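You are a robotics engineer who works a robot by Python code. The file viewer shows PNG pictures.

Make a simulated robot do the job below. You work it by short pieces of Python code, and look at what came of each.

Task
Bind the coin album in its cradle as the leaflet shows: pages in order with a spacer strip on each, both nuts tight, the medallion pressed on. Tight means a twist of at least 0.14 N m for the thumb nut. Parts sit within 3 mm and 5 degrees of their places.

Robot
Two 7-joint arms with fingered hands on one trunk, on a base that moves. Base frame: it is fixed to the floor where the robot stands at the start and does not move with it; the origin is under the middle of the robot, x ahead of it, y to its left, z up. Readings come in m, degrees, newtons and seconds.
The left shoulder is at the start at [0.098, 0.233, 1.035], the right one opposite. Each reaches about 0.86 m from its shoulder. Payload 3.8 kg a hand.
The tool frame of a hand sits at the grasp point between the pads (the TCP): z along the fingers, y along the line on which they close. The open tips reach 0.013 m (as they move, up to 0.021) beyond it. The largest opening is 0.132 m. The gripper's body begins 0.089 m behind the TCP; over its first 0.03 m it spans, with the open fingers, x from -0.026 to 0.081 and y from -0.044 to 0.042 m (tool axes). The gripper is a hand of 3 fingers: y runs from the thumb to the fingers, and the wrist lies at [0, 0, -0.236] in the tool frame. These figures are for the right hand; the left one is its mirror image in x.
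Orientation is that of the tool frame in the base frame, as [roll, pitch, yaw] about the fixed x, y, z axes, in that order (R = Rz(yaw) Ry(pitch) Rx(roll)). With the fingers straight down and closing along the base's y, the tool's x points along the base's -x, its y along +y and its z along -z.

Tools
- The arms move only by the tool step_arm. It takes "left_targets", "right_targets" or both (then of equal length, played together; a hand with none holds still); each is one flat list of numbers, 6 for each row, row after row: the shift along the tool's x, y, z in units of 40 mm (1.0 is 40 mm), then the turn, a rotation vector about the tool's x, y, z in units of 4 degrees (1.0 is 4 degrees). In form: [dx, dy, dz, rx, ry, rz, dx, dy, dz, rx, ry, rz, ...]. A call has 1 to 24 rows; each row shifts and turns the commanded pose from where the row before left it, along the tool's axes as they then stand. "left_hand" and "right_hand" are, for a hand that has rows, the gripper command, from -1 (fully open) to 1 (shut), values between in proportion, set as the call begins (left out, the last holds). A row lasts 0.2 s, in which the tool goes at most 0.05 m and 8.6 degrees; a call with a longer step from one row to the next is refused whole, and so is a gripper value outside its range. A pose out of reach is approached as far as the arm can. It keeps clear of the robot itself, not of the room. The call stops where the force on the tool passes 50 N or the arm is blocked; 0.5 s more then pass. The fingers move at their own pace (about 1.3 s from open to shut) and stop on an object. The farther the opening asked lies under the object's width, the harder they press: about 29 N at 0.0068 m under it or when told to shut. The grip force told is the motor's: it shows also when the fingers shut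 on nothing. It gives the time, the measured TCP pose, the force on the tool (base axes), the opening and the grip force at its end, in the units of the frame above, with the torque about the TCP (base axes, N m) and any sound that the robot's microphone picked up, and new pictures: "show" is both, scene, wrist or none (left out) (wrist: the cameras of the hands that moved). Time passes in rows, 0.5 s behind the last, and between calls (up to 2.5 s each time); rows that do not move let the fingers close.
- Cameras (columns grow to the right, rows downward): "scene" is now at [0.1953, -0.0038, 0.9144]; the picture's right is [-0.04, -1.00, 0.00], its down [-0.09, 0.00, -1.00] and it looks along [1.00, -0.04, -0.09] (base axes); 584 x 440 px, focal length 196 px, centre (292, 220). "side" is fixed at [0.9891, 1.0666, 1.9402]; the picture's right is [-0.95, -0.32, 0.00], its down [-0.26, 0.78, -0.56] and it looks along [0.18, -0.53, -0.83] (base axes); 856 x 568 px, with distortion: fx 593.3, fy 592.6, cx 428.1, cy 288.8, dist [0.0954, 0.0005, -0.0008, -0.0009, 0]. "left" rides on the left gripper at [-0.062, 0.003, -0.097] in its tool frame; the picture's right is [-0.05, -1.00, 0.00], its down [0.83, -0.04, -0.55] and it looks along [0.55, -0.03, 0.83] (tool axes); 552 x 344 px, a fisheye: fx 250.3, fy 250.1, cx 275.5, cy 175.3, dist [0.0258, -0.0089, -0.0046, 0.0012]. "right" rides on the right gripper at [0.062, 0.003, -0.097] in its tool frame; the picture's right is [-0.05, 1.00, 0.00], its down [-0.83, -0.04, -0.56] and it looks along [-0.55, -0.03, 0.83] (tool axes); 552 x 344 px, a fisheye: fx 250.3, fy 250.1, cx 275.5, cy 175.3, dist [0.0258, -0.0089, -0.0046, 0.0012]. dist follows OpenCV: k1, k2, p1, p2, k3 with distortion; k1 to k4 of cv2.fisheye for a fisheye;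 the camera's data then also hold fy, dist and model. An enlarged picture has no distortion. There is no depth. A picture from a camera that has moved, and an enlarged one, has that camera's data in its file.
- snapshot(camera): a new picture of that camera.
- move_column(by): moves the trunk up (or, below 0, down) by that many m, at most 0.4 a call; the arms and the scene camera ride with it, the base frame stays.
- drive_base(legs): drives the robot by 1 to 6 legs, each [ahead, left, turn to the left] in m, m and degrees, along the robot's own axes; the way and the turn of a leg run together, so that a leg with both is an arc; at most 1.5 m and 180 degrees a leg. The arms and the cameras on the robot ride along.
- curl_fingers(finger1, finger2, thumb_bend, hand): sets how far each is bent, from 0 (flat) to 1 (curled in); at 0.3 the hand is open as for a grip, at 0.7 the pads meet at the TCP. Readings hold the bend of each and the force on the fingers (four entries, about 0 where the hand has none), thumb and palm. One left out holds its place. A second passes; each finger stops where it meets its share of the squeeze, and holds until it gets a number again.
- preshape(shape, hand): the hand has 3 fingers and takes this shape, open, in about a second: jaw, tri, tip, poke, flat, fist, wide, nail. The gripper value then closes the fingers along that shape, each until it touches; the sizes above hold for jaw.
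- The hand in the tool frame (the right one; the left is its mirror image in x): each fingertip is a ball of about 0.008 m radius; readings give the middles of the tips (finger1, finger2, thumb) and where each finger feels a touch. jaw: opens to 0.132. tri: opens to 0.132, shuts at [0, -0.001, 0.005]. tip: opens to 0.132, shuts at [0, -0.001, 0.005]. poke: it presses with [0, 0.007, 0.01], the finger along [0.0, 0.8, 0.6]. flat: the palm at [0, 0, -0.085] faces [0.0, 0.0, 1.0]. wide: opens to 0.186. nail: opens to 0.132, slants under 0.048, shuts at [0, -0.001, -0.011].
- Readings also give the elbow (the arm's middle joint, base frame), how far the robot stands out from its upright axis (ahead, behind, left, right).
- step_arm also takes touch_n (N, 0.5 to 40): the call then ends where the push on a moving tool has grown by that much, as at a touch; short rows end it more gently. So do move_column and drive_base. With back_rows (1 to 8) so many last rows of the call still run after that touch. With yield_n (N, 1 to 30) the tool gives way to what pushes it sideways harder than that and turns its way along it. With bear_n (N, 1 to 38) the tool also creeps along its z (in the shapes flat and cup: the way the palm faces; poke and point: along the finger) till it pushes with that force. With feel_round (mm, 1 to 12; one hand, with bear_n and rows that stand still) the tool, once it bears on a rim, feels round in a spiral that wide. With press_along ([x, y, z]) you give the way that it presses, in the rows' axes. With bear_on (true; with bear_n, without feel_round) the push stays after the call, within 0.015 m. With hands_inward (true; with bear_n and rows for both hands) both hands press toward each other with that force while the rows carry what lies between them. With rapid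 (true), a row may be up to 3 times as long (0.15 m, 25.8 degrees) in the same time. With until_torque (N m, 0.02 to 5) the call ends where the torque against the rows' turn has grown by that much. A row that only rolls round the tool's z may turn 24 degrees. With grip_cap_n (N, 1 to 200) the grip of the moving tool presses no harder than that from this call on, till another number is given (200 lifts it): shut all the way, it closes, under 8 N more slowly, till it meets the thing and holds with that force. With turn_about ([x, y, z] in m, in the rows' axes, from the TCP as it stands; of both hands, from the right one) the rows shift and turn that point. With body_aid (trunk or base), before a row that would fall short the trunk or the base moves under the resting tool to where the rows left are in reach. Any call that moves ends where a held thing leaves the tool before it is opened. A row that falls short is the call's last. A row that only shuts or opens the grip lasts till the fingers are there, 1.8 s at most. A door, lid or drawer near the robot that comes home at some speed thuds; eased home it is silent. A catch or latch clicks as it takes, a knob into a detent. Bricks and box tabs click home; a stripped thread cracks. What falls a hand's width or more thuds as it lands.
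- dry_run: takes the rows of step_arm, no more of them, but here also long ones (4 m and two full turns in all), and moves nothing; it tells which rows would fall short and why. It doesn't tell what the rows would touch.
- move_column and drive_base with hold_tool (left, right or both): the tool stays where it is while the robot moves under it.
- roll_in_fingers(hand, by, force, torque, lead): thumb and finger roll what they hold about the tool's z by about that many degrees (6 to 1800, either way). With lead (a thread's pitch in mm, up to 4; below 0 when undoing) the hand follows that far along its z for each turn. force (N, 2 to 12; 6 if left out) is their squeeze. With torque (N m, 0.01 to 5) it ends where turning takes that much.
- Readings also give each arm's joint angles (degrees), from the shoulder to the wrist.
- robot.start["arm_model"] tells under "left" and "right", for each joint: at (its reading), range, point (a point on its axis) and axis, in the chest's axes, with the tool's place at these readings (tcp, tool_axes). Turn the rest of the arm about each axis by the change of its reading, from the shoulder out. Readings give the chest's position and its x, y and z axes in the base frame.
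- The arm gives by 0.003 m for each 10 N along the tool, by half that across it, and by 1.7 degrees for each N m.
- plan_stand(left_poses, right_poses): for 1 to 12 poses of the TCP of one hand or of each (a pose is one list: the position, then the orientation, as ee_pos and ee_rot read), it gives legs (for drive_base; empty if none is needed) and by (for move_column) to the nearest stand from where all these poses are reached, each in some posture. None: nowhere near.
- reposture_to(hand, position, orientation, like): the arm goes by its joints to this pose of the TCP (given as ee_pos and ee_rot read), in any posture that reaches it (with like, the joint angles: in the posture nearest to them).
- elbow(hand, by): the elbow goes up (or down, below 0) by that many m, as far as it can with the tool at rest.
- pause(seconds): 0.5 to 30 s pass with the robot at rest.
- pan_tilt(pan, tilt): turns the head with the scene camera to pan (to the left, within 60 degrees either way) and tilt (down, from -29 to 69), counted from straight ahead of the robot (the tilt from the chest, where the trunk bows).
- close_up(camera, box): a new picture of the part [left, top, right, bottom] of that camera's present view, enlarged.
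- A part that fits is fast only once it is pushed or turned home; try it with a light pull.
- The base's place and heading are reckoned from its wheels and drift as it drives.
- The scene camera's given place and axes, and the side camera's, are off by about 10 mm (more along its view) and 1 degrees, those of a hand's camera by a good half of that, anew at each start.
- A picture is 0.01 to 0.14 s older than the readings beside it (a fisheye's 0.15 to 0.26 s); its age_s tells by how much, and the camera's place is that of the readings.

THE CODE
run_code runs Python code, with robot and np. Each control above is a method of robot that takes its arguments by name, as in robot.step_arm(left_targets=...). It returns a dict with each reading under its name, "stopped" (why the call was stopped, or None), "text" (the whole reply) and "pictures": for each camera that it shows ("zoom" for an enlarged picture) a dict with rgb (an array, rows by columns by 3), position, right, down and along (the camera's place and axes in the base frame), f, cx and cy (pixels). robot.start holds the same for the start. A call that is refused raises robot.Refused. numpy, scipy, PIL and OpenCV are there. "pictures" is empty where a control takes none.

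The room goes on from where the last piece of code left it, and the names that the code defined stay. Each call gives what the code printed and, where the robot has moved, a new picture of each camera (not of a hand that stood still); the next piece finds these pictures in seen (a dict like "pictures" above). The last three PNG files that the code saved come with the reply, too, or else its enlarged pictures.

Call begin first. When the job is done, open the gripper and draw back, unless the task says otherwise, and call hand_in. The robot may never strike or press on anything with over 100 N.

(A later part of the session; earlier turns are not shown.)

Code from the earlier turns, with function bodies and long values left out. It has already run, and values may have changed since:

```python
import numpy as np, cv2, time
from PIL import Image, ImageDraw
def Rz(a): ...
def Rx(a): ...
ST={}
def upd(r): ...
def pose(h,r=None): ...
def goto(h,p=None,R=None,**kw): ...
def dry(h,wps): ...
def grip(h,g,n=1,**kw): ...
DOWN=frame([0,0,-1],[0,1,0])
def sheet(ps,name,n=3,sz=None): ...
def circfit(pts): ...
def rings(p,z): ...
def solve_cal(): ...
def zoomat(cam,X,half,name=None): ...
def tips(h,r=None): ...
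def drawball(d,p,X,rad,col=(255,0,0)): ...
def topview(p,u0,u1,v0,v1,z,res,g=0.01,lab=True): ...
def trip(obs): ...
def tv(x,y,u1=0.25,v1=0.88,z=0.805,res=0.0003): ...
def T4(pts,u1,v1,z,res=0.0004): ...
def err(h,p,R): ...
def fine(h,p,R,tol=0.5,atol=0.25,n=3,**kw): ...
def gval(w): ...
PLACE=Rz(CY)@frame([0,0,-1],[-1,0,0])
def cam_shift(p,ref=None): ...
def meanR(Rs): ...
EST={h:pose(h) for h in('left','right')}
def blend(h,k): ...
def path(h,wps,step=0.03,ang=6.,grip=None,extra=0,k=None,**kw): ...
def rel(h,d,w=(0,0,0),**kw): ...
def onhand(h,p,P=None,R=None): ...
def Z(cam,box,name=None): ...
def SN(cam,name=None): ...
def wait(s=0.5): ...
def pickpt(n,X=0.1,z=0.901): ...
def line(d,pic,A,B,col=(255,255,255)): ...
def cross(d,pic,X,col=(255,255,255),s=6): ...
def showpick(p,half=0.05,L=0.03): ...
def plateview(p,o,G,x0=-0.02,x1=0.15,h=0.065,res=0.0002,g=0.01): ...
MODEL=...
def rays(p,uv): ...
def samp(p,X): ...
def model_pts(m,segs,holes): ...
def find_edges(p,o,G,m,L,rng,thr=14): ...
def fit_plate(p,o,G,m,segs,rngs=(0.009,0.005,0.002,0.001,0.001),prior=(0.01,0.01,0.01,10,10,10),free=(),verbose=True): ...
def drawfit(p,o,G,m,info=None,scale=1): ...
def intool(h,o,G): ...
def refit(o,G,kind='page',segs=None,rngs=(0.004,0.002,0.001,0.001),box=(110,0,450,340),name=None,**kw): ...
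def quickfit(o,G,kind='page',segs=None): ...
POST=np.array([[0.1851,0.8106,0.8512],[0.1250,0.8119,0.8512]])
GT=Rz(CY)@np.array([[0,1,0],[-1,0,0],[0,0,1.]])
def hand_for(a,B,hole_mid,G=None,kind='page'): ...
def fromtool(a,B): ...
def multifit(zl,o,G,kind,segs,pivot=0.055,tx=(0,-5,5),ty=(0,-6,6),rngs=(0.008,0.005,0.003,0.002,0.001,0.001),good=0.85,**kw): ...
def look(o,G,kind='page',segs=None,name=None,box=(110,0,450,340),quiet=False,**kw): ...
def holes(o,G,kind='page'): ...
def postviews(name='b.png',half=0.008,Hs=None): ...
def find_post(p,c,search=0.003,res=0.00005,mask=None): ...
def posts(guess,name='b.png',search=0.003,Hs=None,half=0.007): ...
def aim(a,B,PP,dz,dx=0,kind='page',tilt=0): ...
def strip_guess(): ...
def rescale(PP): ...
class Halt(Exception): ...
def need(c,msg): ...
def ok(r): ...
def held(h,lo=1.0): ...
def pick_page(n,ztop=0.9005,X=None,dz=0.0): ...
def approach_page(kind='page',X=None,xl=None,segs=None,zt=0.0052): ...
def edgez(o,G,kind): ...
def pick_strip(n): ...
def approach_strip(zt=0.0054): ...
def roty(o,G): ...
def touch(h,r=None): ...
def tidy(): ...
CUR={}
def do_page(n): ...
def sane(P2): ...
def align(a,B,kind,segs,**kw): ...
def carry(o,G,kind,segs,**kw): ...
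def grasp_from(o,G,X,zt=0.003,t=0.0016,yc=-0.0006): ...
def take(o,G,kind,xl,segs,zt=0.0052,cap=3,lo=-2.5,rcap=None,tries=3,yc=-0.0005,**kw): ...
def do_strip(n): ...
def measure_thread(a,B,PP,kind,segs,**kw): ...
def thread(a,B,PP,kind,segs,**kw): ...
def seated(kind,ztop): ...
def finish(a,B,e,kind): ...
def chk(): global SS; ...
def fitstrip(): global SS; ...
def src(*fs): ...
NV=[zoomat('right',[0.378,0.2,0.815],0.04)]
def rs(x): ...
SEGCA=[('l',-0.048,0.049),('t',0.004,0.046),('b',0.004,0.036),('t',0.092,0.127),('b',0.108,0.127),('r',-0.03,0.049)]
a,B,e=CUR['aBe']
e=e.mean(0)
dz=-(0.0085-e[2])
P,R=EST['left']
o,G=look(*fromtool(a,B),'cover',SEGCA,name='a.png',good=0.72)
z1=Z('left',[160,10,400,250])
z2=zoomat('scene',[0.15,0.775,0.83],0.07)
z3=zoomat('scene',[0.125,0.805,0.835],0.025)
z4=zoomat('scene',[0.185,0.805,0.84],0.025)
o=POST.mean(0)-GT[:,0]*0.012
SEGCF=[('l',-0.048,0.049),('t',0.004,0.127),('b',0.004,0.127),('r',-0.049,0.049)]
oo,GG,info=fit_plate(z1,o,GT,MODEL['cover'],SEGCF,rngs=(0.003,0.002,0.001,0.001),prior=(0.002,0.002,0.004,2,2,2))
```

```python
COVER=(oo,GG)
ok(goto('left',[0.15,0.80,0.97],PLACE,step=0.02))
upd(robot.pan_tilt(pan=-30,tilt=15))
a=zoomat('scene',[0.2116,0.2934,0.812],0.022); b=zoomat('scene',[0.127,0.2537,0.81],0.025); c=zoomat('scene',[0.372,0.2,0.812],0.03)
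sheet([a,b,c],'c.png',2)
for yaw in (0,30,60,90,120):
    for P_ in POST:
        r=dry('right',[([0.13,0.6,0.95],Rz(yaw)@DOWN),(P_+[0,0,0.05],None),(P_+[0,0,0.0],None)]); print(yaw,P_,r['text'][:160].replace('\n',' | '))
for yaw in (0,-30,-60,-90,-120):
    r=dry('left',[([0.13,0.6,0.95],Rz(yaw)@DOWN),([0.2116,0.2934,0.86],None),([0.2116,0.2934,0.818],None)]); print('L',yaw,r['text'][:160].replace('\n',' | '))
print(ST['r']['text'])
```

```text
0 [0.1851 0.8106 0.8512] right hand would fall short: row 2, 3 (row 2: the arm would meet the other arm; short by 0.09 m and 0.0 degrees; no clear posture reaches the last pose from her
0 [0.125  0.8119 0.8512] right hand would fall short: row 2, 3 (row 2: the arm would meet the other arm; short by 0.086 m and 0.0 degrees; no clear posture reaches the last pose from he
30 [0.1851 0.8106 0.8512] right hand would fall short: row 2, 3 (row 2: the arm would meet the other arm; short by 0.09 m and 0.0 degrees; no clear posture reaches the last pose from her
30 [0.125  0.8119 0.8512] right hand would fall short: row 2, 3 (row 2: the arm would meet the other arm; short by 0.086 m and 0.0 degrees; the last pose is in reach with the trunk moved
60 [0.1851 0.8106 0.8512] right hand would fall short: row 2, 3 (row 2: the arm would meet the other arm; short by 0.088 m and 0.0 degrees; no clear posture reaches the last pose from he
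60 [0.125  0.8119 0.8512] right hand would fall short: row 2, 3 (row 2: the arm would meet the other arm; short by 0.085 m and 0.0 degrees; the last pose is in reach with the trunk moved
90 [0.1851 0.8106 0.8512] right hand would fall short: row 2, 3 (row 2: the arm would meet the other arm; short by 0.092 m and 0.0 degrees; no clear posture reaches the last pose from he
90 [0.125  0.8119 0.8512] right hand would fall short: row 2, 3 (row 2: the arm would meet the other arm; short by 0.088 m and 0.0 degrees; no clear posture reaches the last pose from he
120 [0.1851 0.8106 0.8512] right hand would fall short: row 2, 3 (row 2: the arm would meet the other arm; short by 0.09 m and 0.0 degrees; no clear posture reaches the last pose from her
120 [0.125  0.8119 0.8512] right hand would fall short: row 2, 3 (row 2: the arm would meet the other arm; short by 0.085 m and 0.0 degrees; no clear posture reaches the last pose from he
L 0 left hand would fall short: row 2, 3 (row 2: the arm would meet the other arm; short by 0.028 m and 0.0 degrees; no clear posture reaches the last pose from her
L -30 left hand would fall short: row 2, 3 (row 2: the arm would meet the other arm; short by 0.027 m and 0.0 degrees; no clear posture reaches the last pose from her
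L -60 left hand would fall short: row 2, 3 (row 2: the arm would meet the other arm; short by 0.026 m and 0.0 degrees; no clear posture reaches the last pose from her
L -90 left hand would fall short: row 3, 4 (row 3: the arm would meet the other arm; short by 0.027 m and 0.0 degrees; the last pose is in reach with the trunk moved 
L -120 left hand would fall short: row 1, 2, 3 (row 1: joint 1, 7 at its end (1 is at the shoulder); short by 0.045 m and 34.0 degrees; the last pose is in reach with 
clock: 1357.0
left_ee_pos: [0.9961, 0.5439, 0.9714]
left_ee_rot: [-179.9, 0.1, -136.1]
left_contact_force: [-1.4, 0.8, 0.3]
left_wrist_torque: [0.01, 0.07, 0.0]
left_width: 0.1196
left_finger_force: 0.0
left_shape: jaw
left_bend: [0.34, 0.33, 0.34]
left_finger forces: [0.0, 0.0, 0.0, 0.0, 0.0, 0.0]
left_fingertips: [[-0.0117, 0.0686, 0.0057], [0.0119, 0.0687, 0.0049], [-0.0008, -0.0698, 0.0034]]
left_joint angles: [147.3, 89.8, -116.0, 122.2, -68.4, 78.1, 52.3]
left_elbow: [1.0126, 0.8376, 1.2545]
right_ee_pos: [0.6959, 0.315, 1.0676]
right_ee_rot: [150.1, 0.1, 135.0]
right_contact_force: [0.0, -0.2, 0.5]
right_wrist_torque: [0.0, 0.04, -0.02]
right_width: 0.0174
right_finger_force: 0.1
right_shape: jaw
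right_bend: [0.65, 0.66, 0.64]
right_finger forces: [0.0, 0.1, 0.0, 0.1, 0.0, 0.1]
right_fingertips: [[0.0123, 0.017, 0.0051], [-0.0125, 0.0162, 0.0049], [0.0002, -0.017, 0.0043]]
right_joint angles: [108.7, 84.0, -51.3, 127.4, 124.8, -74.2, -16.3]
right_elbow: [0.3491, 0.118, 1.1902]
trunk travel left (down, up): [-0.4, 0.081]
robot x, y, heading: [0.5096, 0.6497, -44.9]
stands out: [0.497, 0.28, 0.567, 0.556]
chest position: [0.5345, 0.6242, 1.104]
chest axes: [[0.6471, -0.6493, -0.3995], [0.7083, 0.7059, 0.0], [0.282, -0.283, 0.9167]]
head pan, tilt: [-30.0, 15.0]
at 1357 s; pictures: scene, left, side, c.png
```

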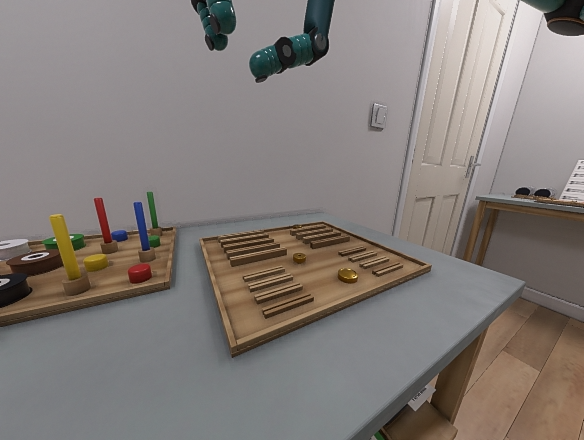

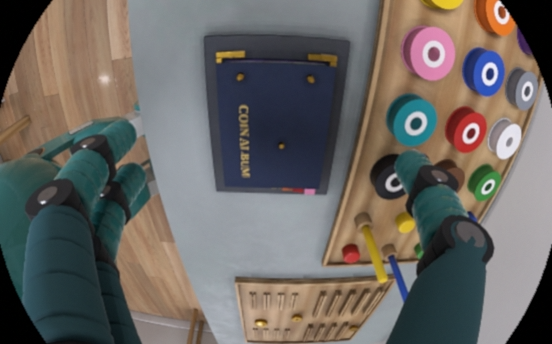

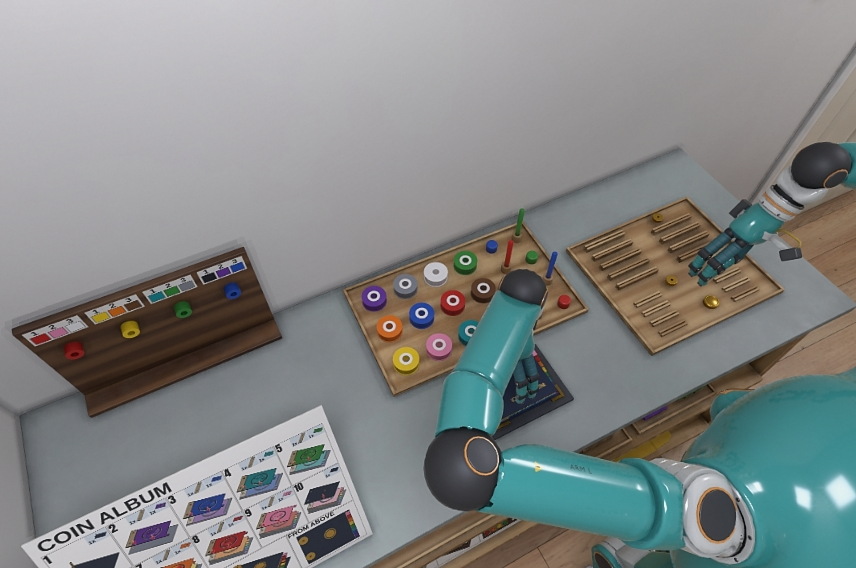

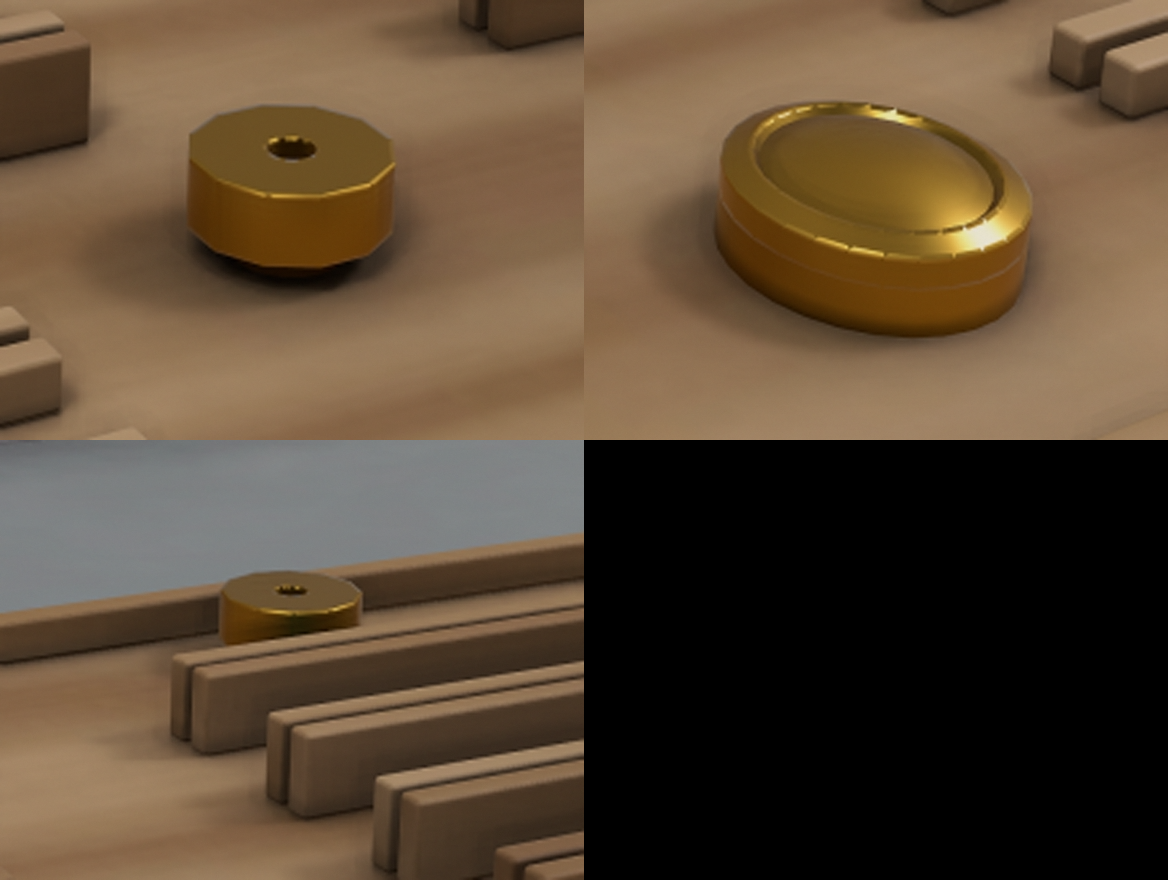

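```python
upd(robot.pan_tilt(pan=-10,tilt=10))
Rn=Rz(0)@DOWN
print(dry('right',[([0.25,0.3,1.0],Rn),([0.40,0.2,0.90],Rn),([0.372,0.2,0.82],Rn)])['text'][:300])
ok(path('right',[([0.25,0.3,1.0],Rn),([0.38,0.205,0.90],Rn)],grip=gval(0.06))); wait(0.5)
NV.append(zoomat('right',[0.372,0.2,0.815],0.05))
ims=[topview(NV[-1],0.33,0.41,0.16,0.24,0.8177,0.00015),topview(NV[0],0.33,0.41,0.16,0.24,0.8177,0.00015),NV[-1]]
sheet(ims,'c.png',2); print(ST['r']['right_joint angles'])
print([(j['range']) for j in robot.start['arm_model']['left']['joints']] if 'joints' in robot.start['arm_model']['left'] else robot.start['arm_model']['left'])
```

```text
every row is in reach
right fingertips at the last pose, as now bent (base frame): [[0.732, -0.016, 0.814], [0.749, -0.033, 0.814], [0.717, -0.048, 0.815]]
[104.1, 59.5, -69.9, 57.2, 91.4, -92.5, -69.2]
{'at': [133.33, 65.56, -60.19, 93.92, -67.56, 115.16, -23.89], 'range': [[-66.0, 170.0], [-23.0, 147.0], [-147.0, 147.0], [2.0, 144.0], [-164.0, 164.0], [-115.0, 115.0], [-172.0, 172.0]], 'point': [[0.02, 0.1739, 0.0], [0.0348, 0.2327, 0.0329], [0.0816, 0.2888, 0.0963], [0.1945, 0.3962, 0.2622], [0.2183, 0.333, 0.3356], [0.238, 0.1656, 0.4477], [0.2662, 0.1656, 0.4005]], 'axis': [[0.0, -0.9553, -0.2955], [-0.6862, -0.215, 0.6949], [-0.4832, -0.5794, -0.6564], [0.8657, -0.2044, -0.4569], [-0.0973, 0.8268, -0.5541], [0.7843, 0.4064, 0.4688], [-0.5132, 0.0005, 0.8582]], 'slides': [False, False, False, False, False, False, False], 'tcp': [0.3593, 0.1655, 0.2449], 'tool_axes': [[-0.8582, -0.0016, -0.5132], [-0.0011, 1.0, -0.0012], [0.5132, -0.0005, -0.8582]]}
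at 1362 s; pictures: scene, right, side, c.png
```

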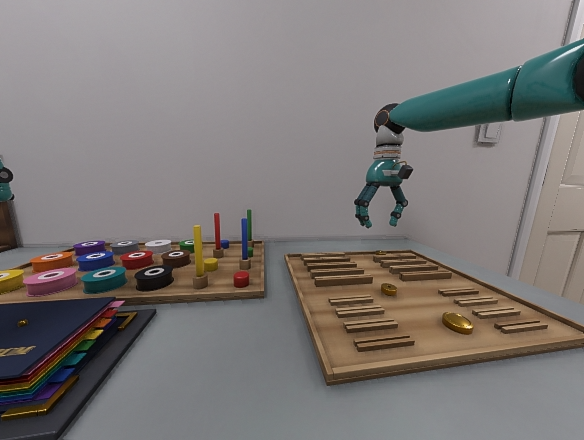

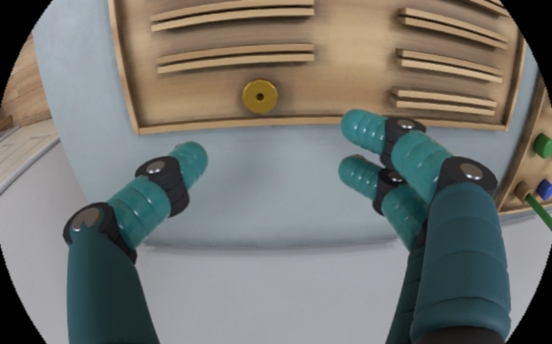

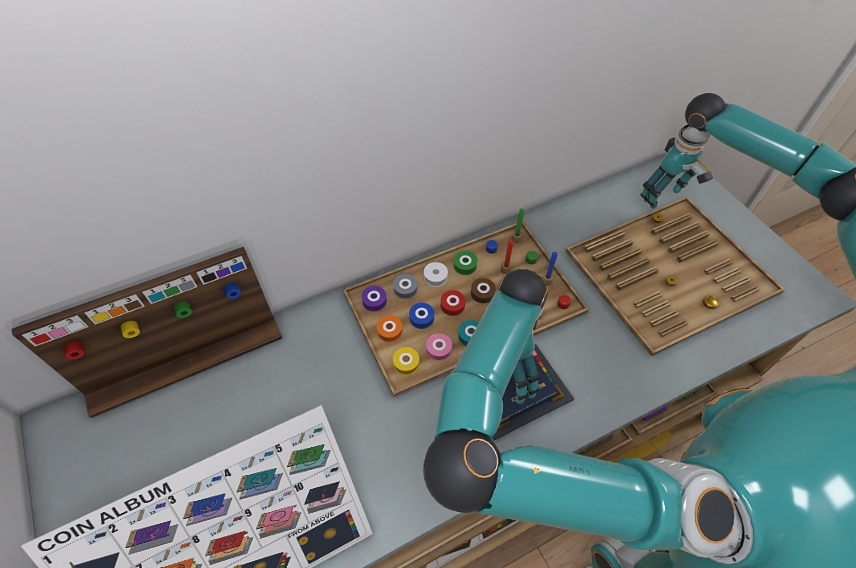

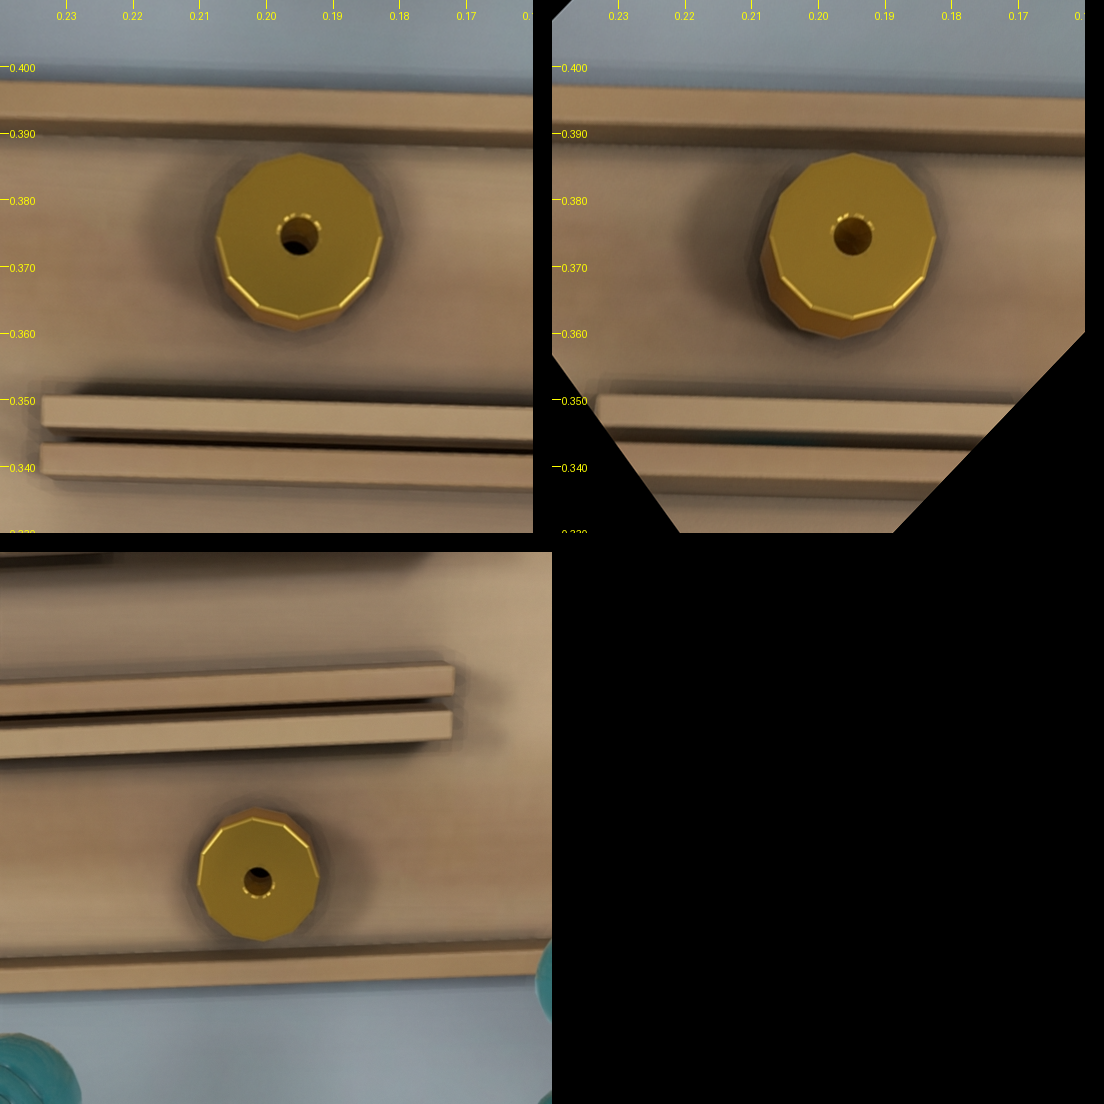

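```python
N2=np.array([0.3745,0.1950,0.8177]); Rn=Rz(5)@DOWN
def nutpose(N,R,dz=0.003,dy=0.002): return np.array(N)-R[:,1]*dy+[0,0,dz]
p=nutpose(N2,Rn)
ok(path('right',[(p+[0,0,0.04],Rn),(p+[0,0,0.018],Rn)],step=0.012,grip=gval(0.032),k=0.4)); wait(0.5); blend('right',0.3)
def showtips(h,pic,z,c,half=0.04,res=0.00015):
    im=topview(pic,c[0]-half,c[0]+half,c[1]-half,c[1]+half,z,res); d=ImageDraw.Draw(im); P,R=pose(h)
    for t in np.array(ST['r'][h+'_fingertips'])@R.T+P:
        x,y=(c[1]+half-t[1])/res,(c[0]+half-t[0])/res; k=0.008/res; d.ellipse([x-k,y-k,x+k,y+k],outline=(255,0,0))
    return im
pic=zoomat('right',N2,0.05); sheet([showtips('right',pic,0.8177,N2),pic],'c.png',2); print(pose('right'),p,tips('right'))
```

```text
(array([0.3754, 0.194 , 0.8385]), array([[-0.9966, -0.0819,  0.    ],
       [-0.0819,  0.9966, -0.    ],
       [ 0.    , -0.    , -1.    ]])) [0.3747 0.193  0.8207] [[0.3617 0.2168 0.8343]
 [0.3861 0.218  0.8335]
 [0.3776 0.1685 0.8343]]
at 1364 s; pictures: scene, right, side, c.png
```

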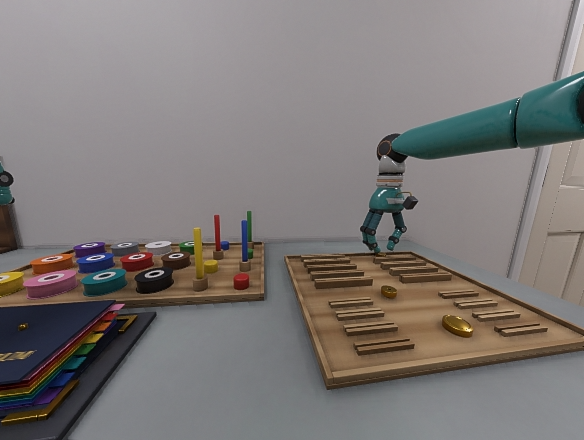

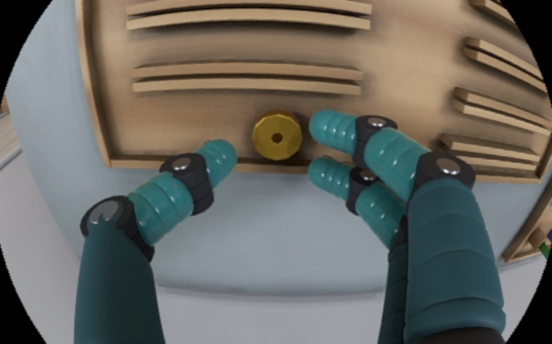

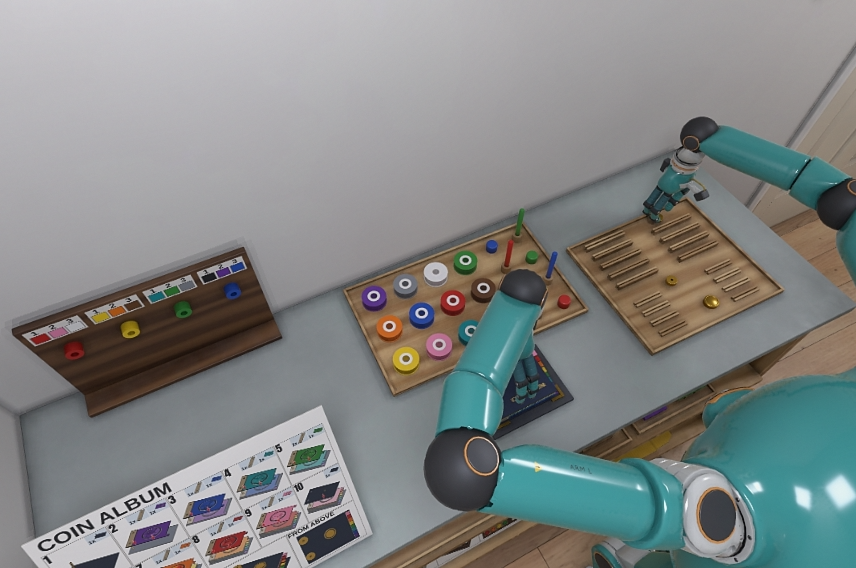

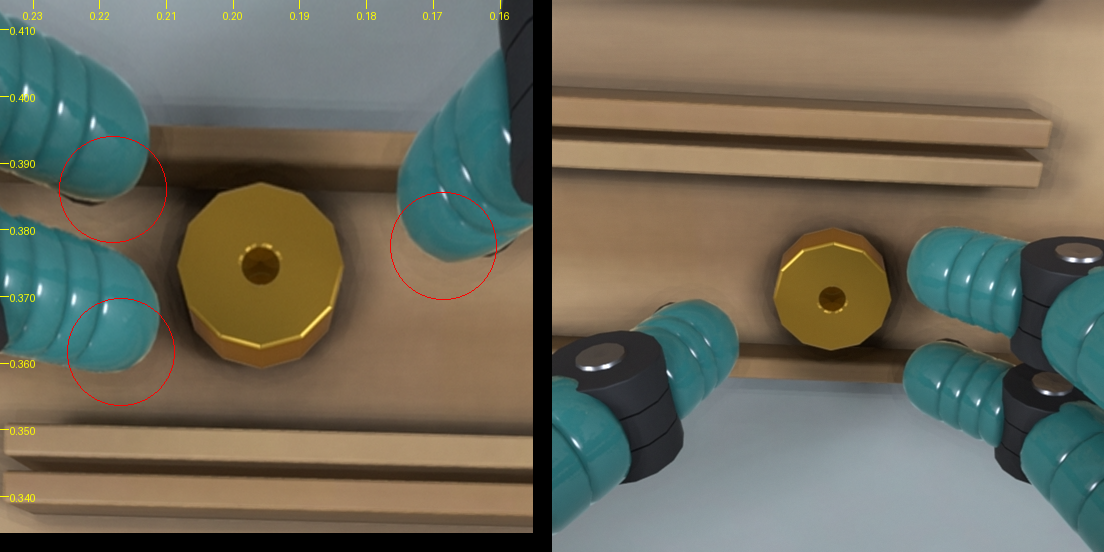

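```python
Rn=Rz(7)@DOWN; p=nutpose(N2+[-0.0008,0.0004,0],Rn)
ok(path('right',[(p+[0,0,0.012],Rn),(p,Rn)],step=0.004,touch_n=2.5,k=0)); touch('right')
grip('right',1,2,grip_cap_n=8); touch('right'); need(held('right',3),'no grip')
ok(rel('right',[0,0,0.03],step=0.008)); touch('right')
pic=zoomat('right',N2+[0,0,0.03],0.04); z=zoomat('scene',N2+[0,0,0.03],0.04); sheet([pic,z],'c.png',2); print(ST['r']['right_fingertips'])
```

```text
right w 0.032 ff 0.1 0.0 0.1 touch None F [-0.9 -0.5 -0.1] 
  right w 0.0166 ff 2.3 2.7 5.0 touch [[6.8, 9.3, 4.8], [-7.6, 10.7, 5.6], [-1.0, -9.8, 3.7]] F [0.6 0.3 0.5] 
  right w 0.0166 ff 2.2 2.6 4.8 touch [[6.3, 10.6, 5.4], [-7.7, 11.0, 5.3], [0.0, -9.6, 4.2]] F [-0.4  0.4  0.3] 
[[0.0119, 0.0151, 0.0047], [-0.0125, 0.016, 0.0048], [0.0001, -0.0165, 0.0038]]
at 1368 s; pictures: scene, right, side, c.png
```

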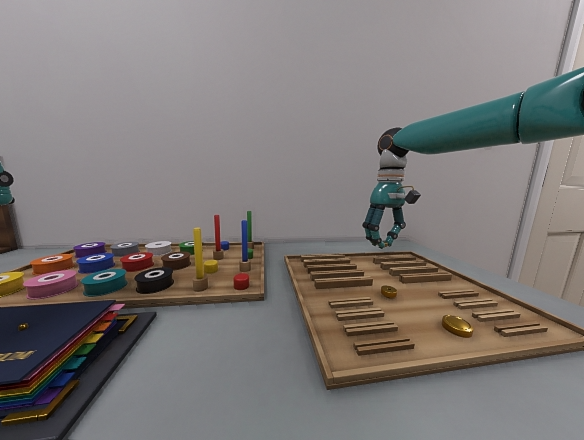

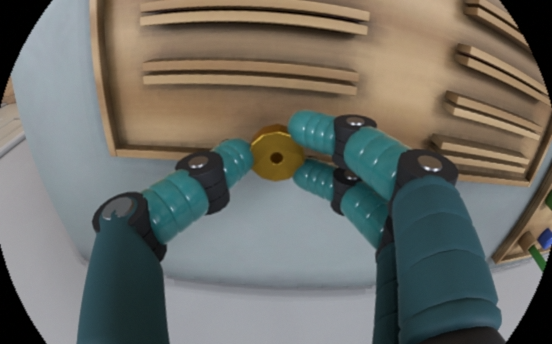

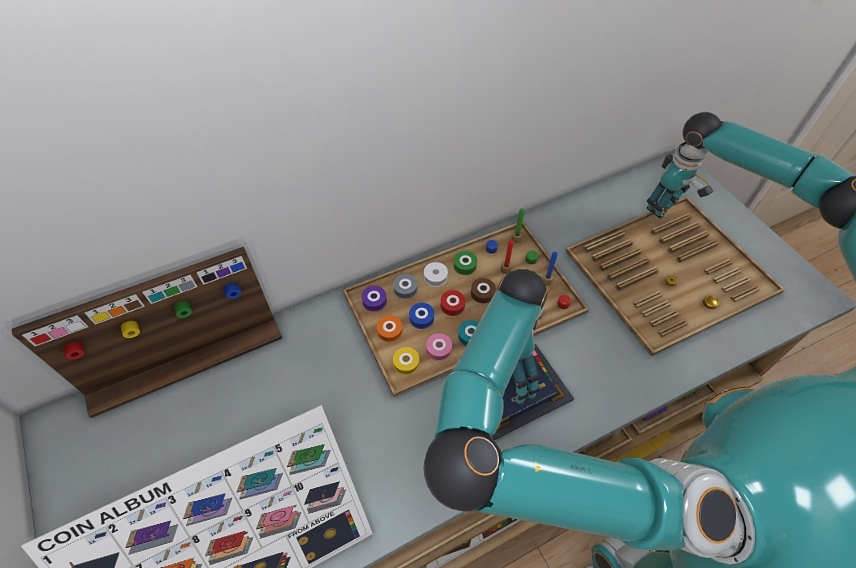

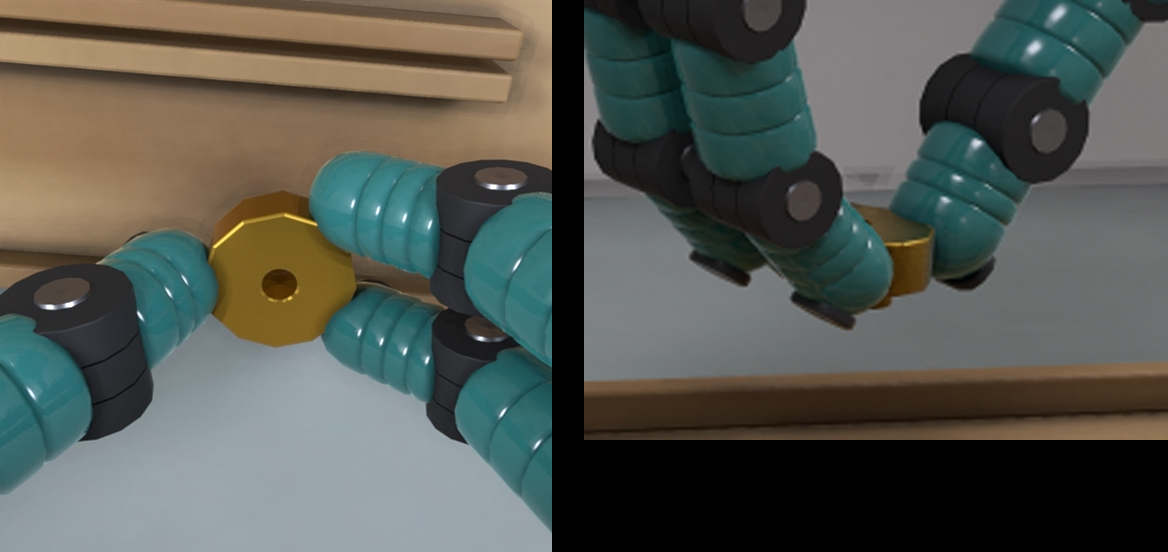

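```python
def setdown(h,spot,R,ztcp,w):
    p=np.array([*spot,ztcp])
    ok(path(h,[(EST[h][0]*[1,1,0]+[0,0,0.88],None),([0.17,0.42,0.88],R),(p+[0,0,0.05],R),(p+[0,0,0.008],R)],step=0.02,k=0.4)); need(held(h,2),'lost')
    r=goto(h,p-[0,0,0.002],R,step=0.002,touch_n=1.5,k=0); touch(h); print('  z',pose(h)[0])
    grip(h,gval(w),2); ok(rel(h,[0,0,0.03],step=0.01))
setdown('right',(0.18,0.605),Rz(20)@DOWN,0.8137,0.032)
pA=zoomat('right',[0.18,0.607,0.8107],0.04)
N1=np.array([0.2116,0.2934,0.8177]); Rn=Rz(0)@DOWN; p=nutpose(N1,Rn)
ok(path('right',[([0.18,0.55,0.88],None),(p+[0,0,0.06],Rn),(p+[0,0,0.018],Rn)],step=0.02,k=0.4)); wait(0.5); blend('right',0.3)
pic=zoomat('right',N1,0.05); sheet([topview(pA,0.15,0.21,0.577,0.637,0.8107,0.00012),showtips('right',pic,0.8177,N1)],'c.png',2)
```

```text
right w 0.0162 ff 3.2 3.6 6.7 touch [[6.6, 10.2, 5.7], [-6.7, 10.8, 4.8], [0.2, -9.9, 3.8]] F [ 0.4 -0.5  0.4] stopped in row 6 (right hand): the force on the tool changed by as much as was asked; the commanded pose now lies on the row's line, as far along as the tool got
  z [0.1792 0.6064 0.814 ]
at 1386 s; pictures: scene, right, side, c.png
```

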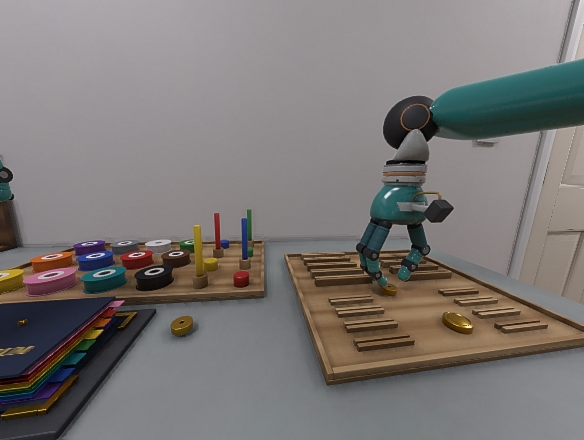

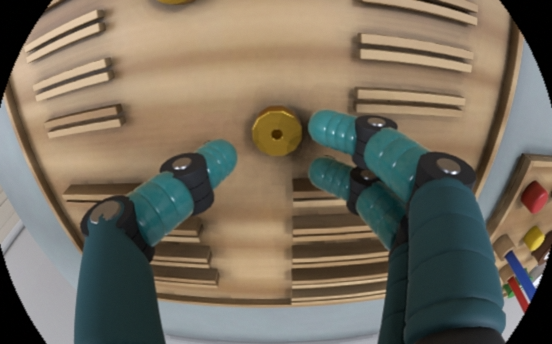

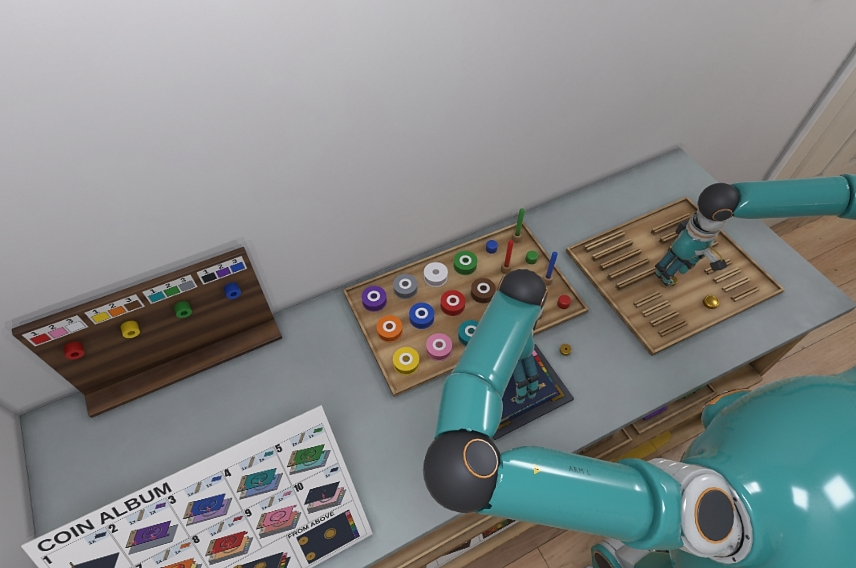

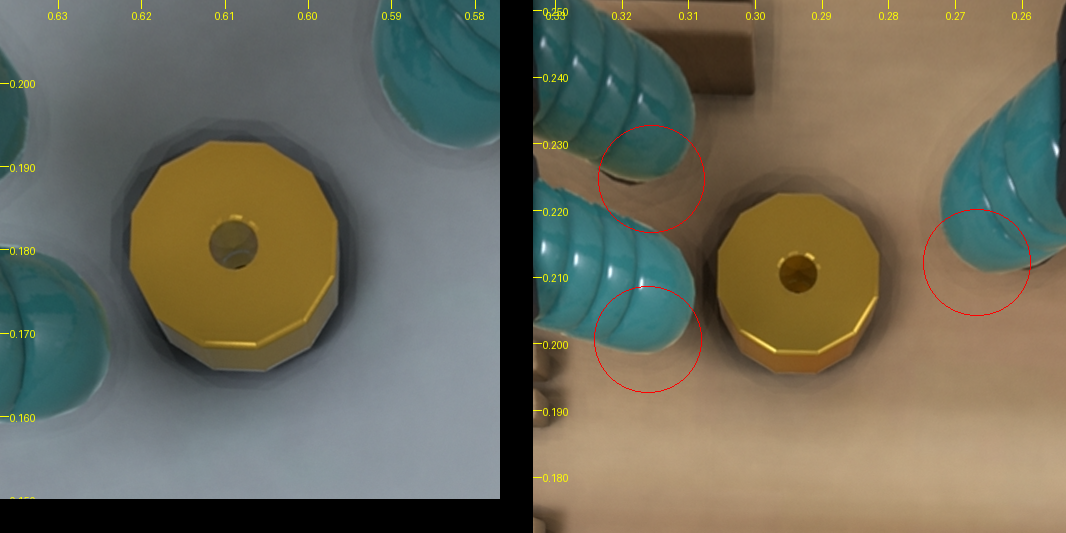

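```python
p=nutpose([0.2107,0.2934,0.8177],Rn)
ok(path('right',[(p+[0,0,0.012],Rn),(p,Rn)],step=0.004,touch_n=2.5,k=0)); touch('right')
grip('right',1,2,grip_cap_n=8); touch('right'); need(held('right',3),'no grip')
ok(rel('right',[0,0,0.03],step=0.008)); touch('right')
setdown('right',(0.105,0.605),Rz(15)@DOWN,0.8137,0.032)
pB=zoomat('right',[0.105,0.607,0.8107],0.04)
M0=np.array([0.127,0.2537,0.812]); Rn=Rz(0)@DOWN
ok(path('right',[([0.11,0.55,0.88],None),(M0+[0.03,0,0.07],Rn)],step=0.02,k=0.4,grip=gval(0.042))); wait(0.5); MV=[zoomat('right',M0,0.035)]
ok(path('right',[(M0+[0,-0.002,0.026],Rn)],step=0.02,k=0.4)); wait(0.5); blend('right',0.3)
MV.append(zoomat('right',M0,0.05)); sheet([topview(pB,0.075,0.135,0.577,0.637,0.8107,0.00012),showtips('right',MV[1],0.812,M0),MV[0],topview(MV[0],0.087,0.167,0.2137,0.2937,0.812,0.00015)],'c.png',2)
```

```text
right w 0.0317 ff 0.0 0.0 0.1 touch None F [-0.   0.1  0.4] 
  right w 0.0156 ff 3.1 3.3 6.2 touch [[8.4, 11.1, 4.8], [-6.9, 12.9, 5.0], [-1.6, -10.5, 3.9]] F [ 0.1 -0.7 -0.8] 
  right w 0.0157 ff 3.6 3.9 6.9 touch [[8.6, 9.7, 4.7], [-7.2, 13.4, 5.6], [-0.8, -10.4, 3.9]] F [ 0.1 -0.2  0.2] 
  right w 0.0155 ff 3.4 4.3 6.8 touch [[8.5, 9.8, 5.5], [-7.8, 11.6, 5.1], [-1.0, -9.7, 4.4]] F [ 0.4 -0.1  0.9] stopped in row 6 (right hand): the force on the tool changed by as much as was asked; the commanded pose now lies on the row's line, as far along as the tool got
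  z [0.1063 0.6042 0.8146]
at 1405 s; pictures: scene, right, side, c.png
```

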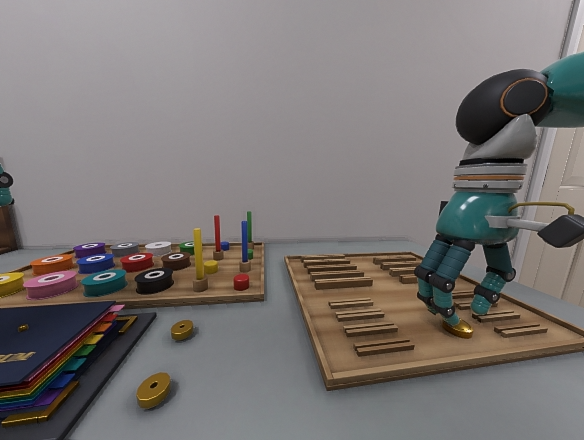

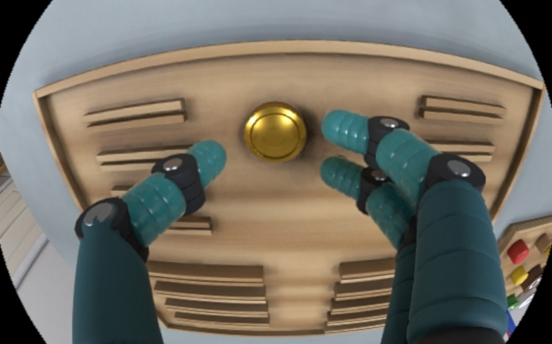

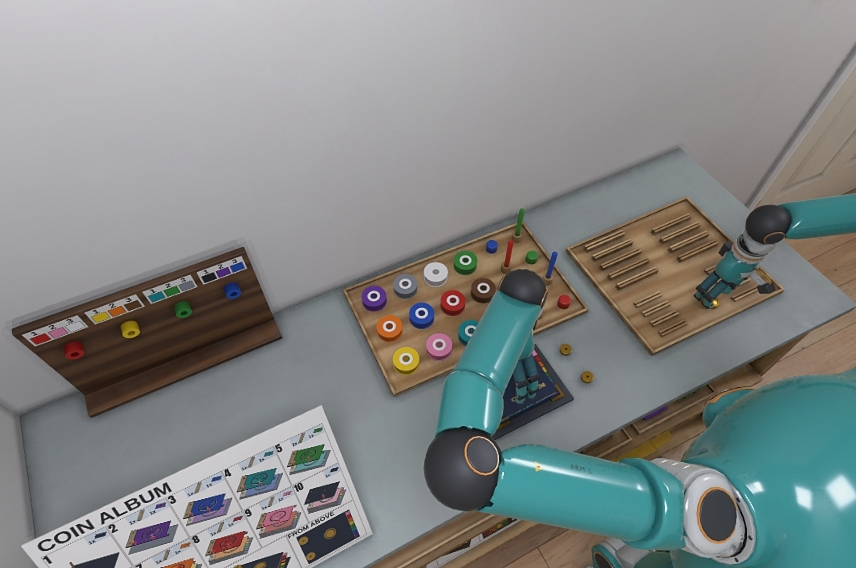

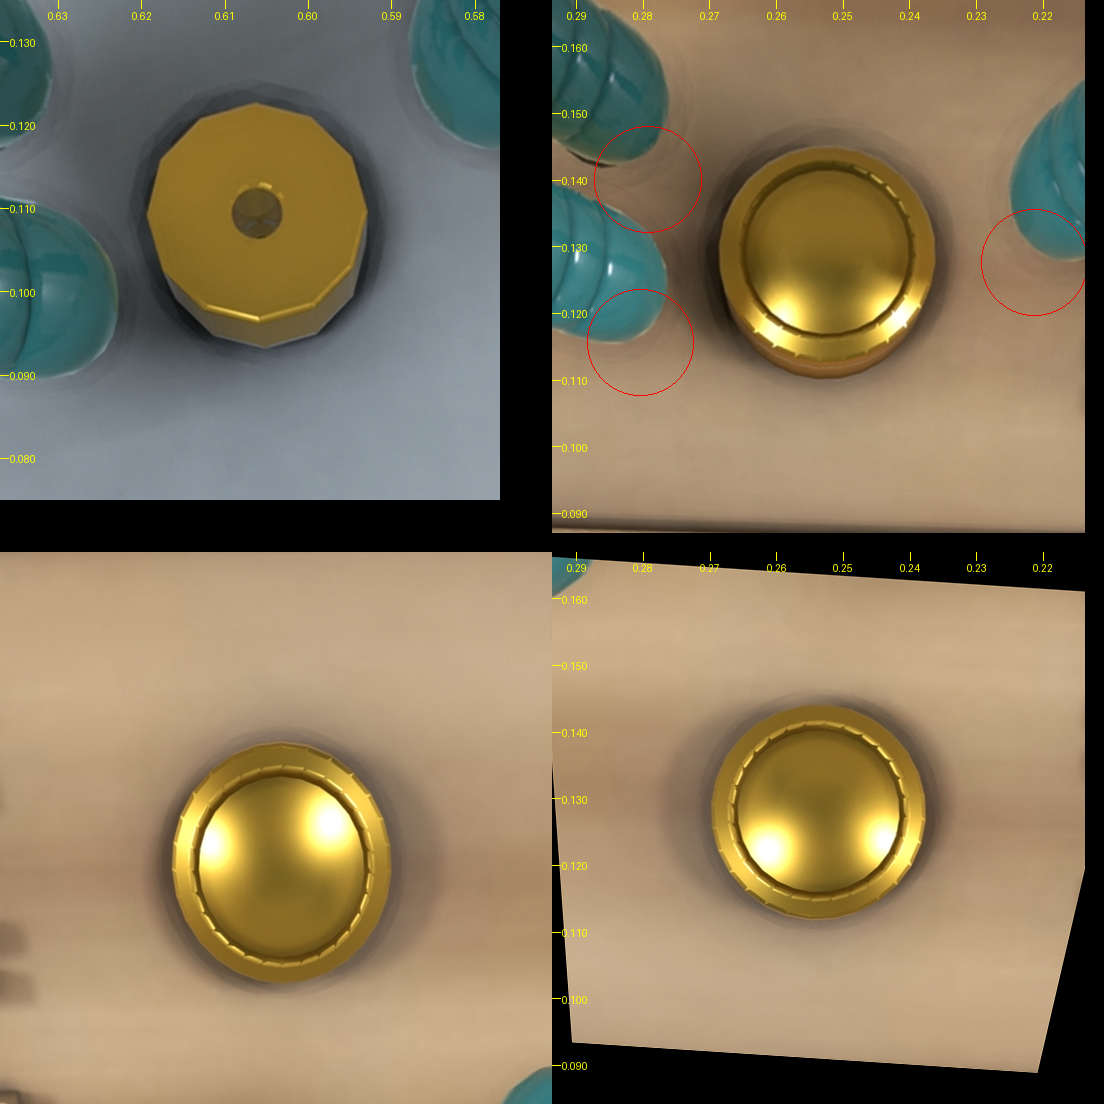

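```python
ok(path('right',[(M0+[0,0,0.07],None),([0.15,0.25,0.98],None)],step=0.02))
upd(robot.pan_tilt(pan=25,tilt=20))
r=upd(robot.preshape(shape='tip',hand='left')); print(r['text'][:900])
NA=np.array([0.1807,0.609,0.8107]); NB=np.array([0.1095,0.606,0.8107])
print(dry('left',[([0.17,0.65,0.90],PLACE),(NA+[0,0,0.003],PLACE)])['text'][:200])
ok(path('left',[([0.17,0.66,0.92],PLACE),(NA+[0.002,-0.02,0.06],PLACE)],grip=gval(0.034),step=0.02)); wait(0.5); LV=[zoomat('left',NA,0.03)]
ok(path('left',[(NA+[0.002,0,0.02],PLACE)],step=0.015,k=0.4)); wait(0.5); LV.append(zoomat('left',NA,0.045))
sheet([topview(LV[0],NA[0]-0.04,NA[0]+0.04,NA[1]-0.04,NA[1]+0.04,NA[2],0.00015),showtips('left',LV[1],NA[2],NA)],'c.png',2); print(ST['r']['left_fingertips'],ST['r']['left_joint angles'],ST['r']['left_width'])
```

```text
clock: 1409.5
left_ee_pos: [0.9964, 0.544, 0.9713]
left_ee_rot: [-179.9, 0.1, -136.1]
left_contact_force: [0.2, -0.5, 0.7]
left_wrist_torque: [-0.02, -0.01, 0.01]
left_width: 0.1305
left_finger_force: 0.0
left_shape: tip
left_bend: [0.3, 0.3, 0.31]
left_finger forces: [0.0, 0.0, 0.0, 0.0, 0.0, 0.0]
left_fingertips: [[-0.0124, 0.0742, 0.005], [0.013, 0.0736, 0.0051], [0.0008, -0.0745, 0.0038]]
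left_joint angles: [147.1, 89.9, -115.6, 122.2, -68.4, 78.3, 52.3]
left_elbow: [1.0113, 0.8394, 1.2556]
right_ee_pos: [0.6092, 0.1548, 0.9794]
right_ee_rot: [-179.6, -0.4, 135.1]
right_contact_force: [-0.3, 0.7, -0.4]
right_wrist_torque: [0.02, 0.03, 0.01]
right_width: 0.0412
right_finger_force: 0.0
right_shape: jaw
right_bend: [0.57, 0.57, 0.58]
right_finger forces: [0.0, 0.1, 0.0, 0.0, 0.0, 0.1]
right_fingertips: [[0.0123, 0.0293, 0.0046], [-0.0122, 0.0282, 0.0051], [0.0004, -0.0298, 0.0037]]
righ
every row is in reach
left fingertips at the last pose, as now bent (base frame): [[0.841, 0.45, 0.809], [0.823, 0.433, 0.809], [0.935, 0.334, 0.81]]
[[-0.0119, 0.0249, 0.0048], [0.0116, 0.0249, 0.0059], [0.0001, -0.0261, 0.004]] [131.9, 48.6, -115.8, 110.1, -75.5, 54.8, 77.1] 0.0333
at 1415 s; pictures: scene, right, left, side, c.png
```

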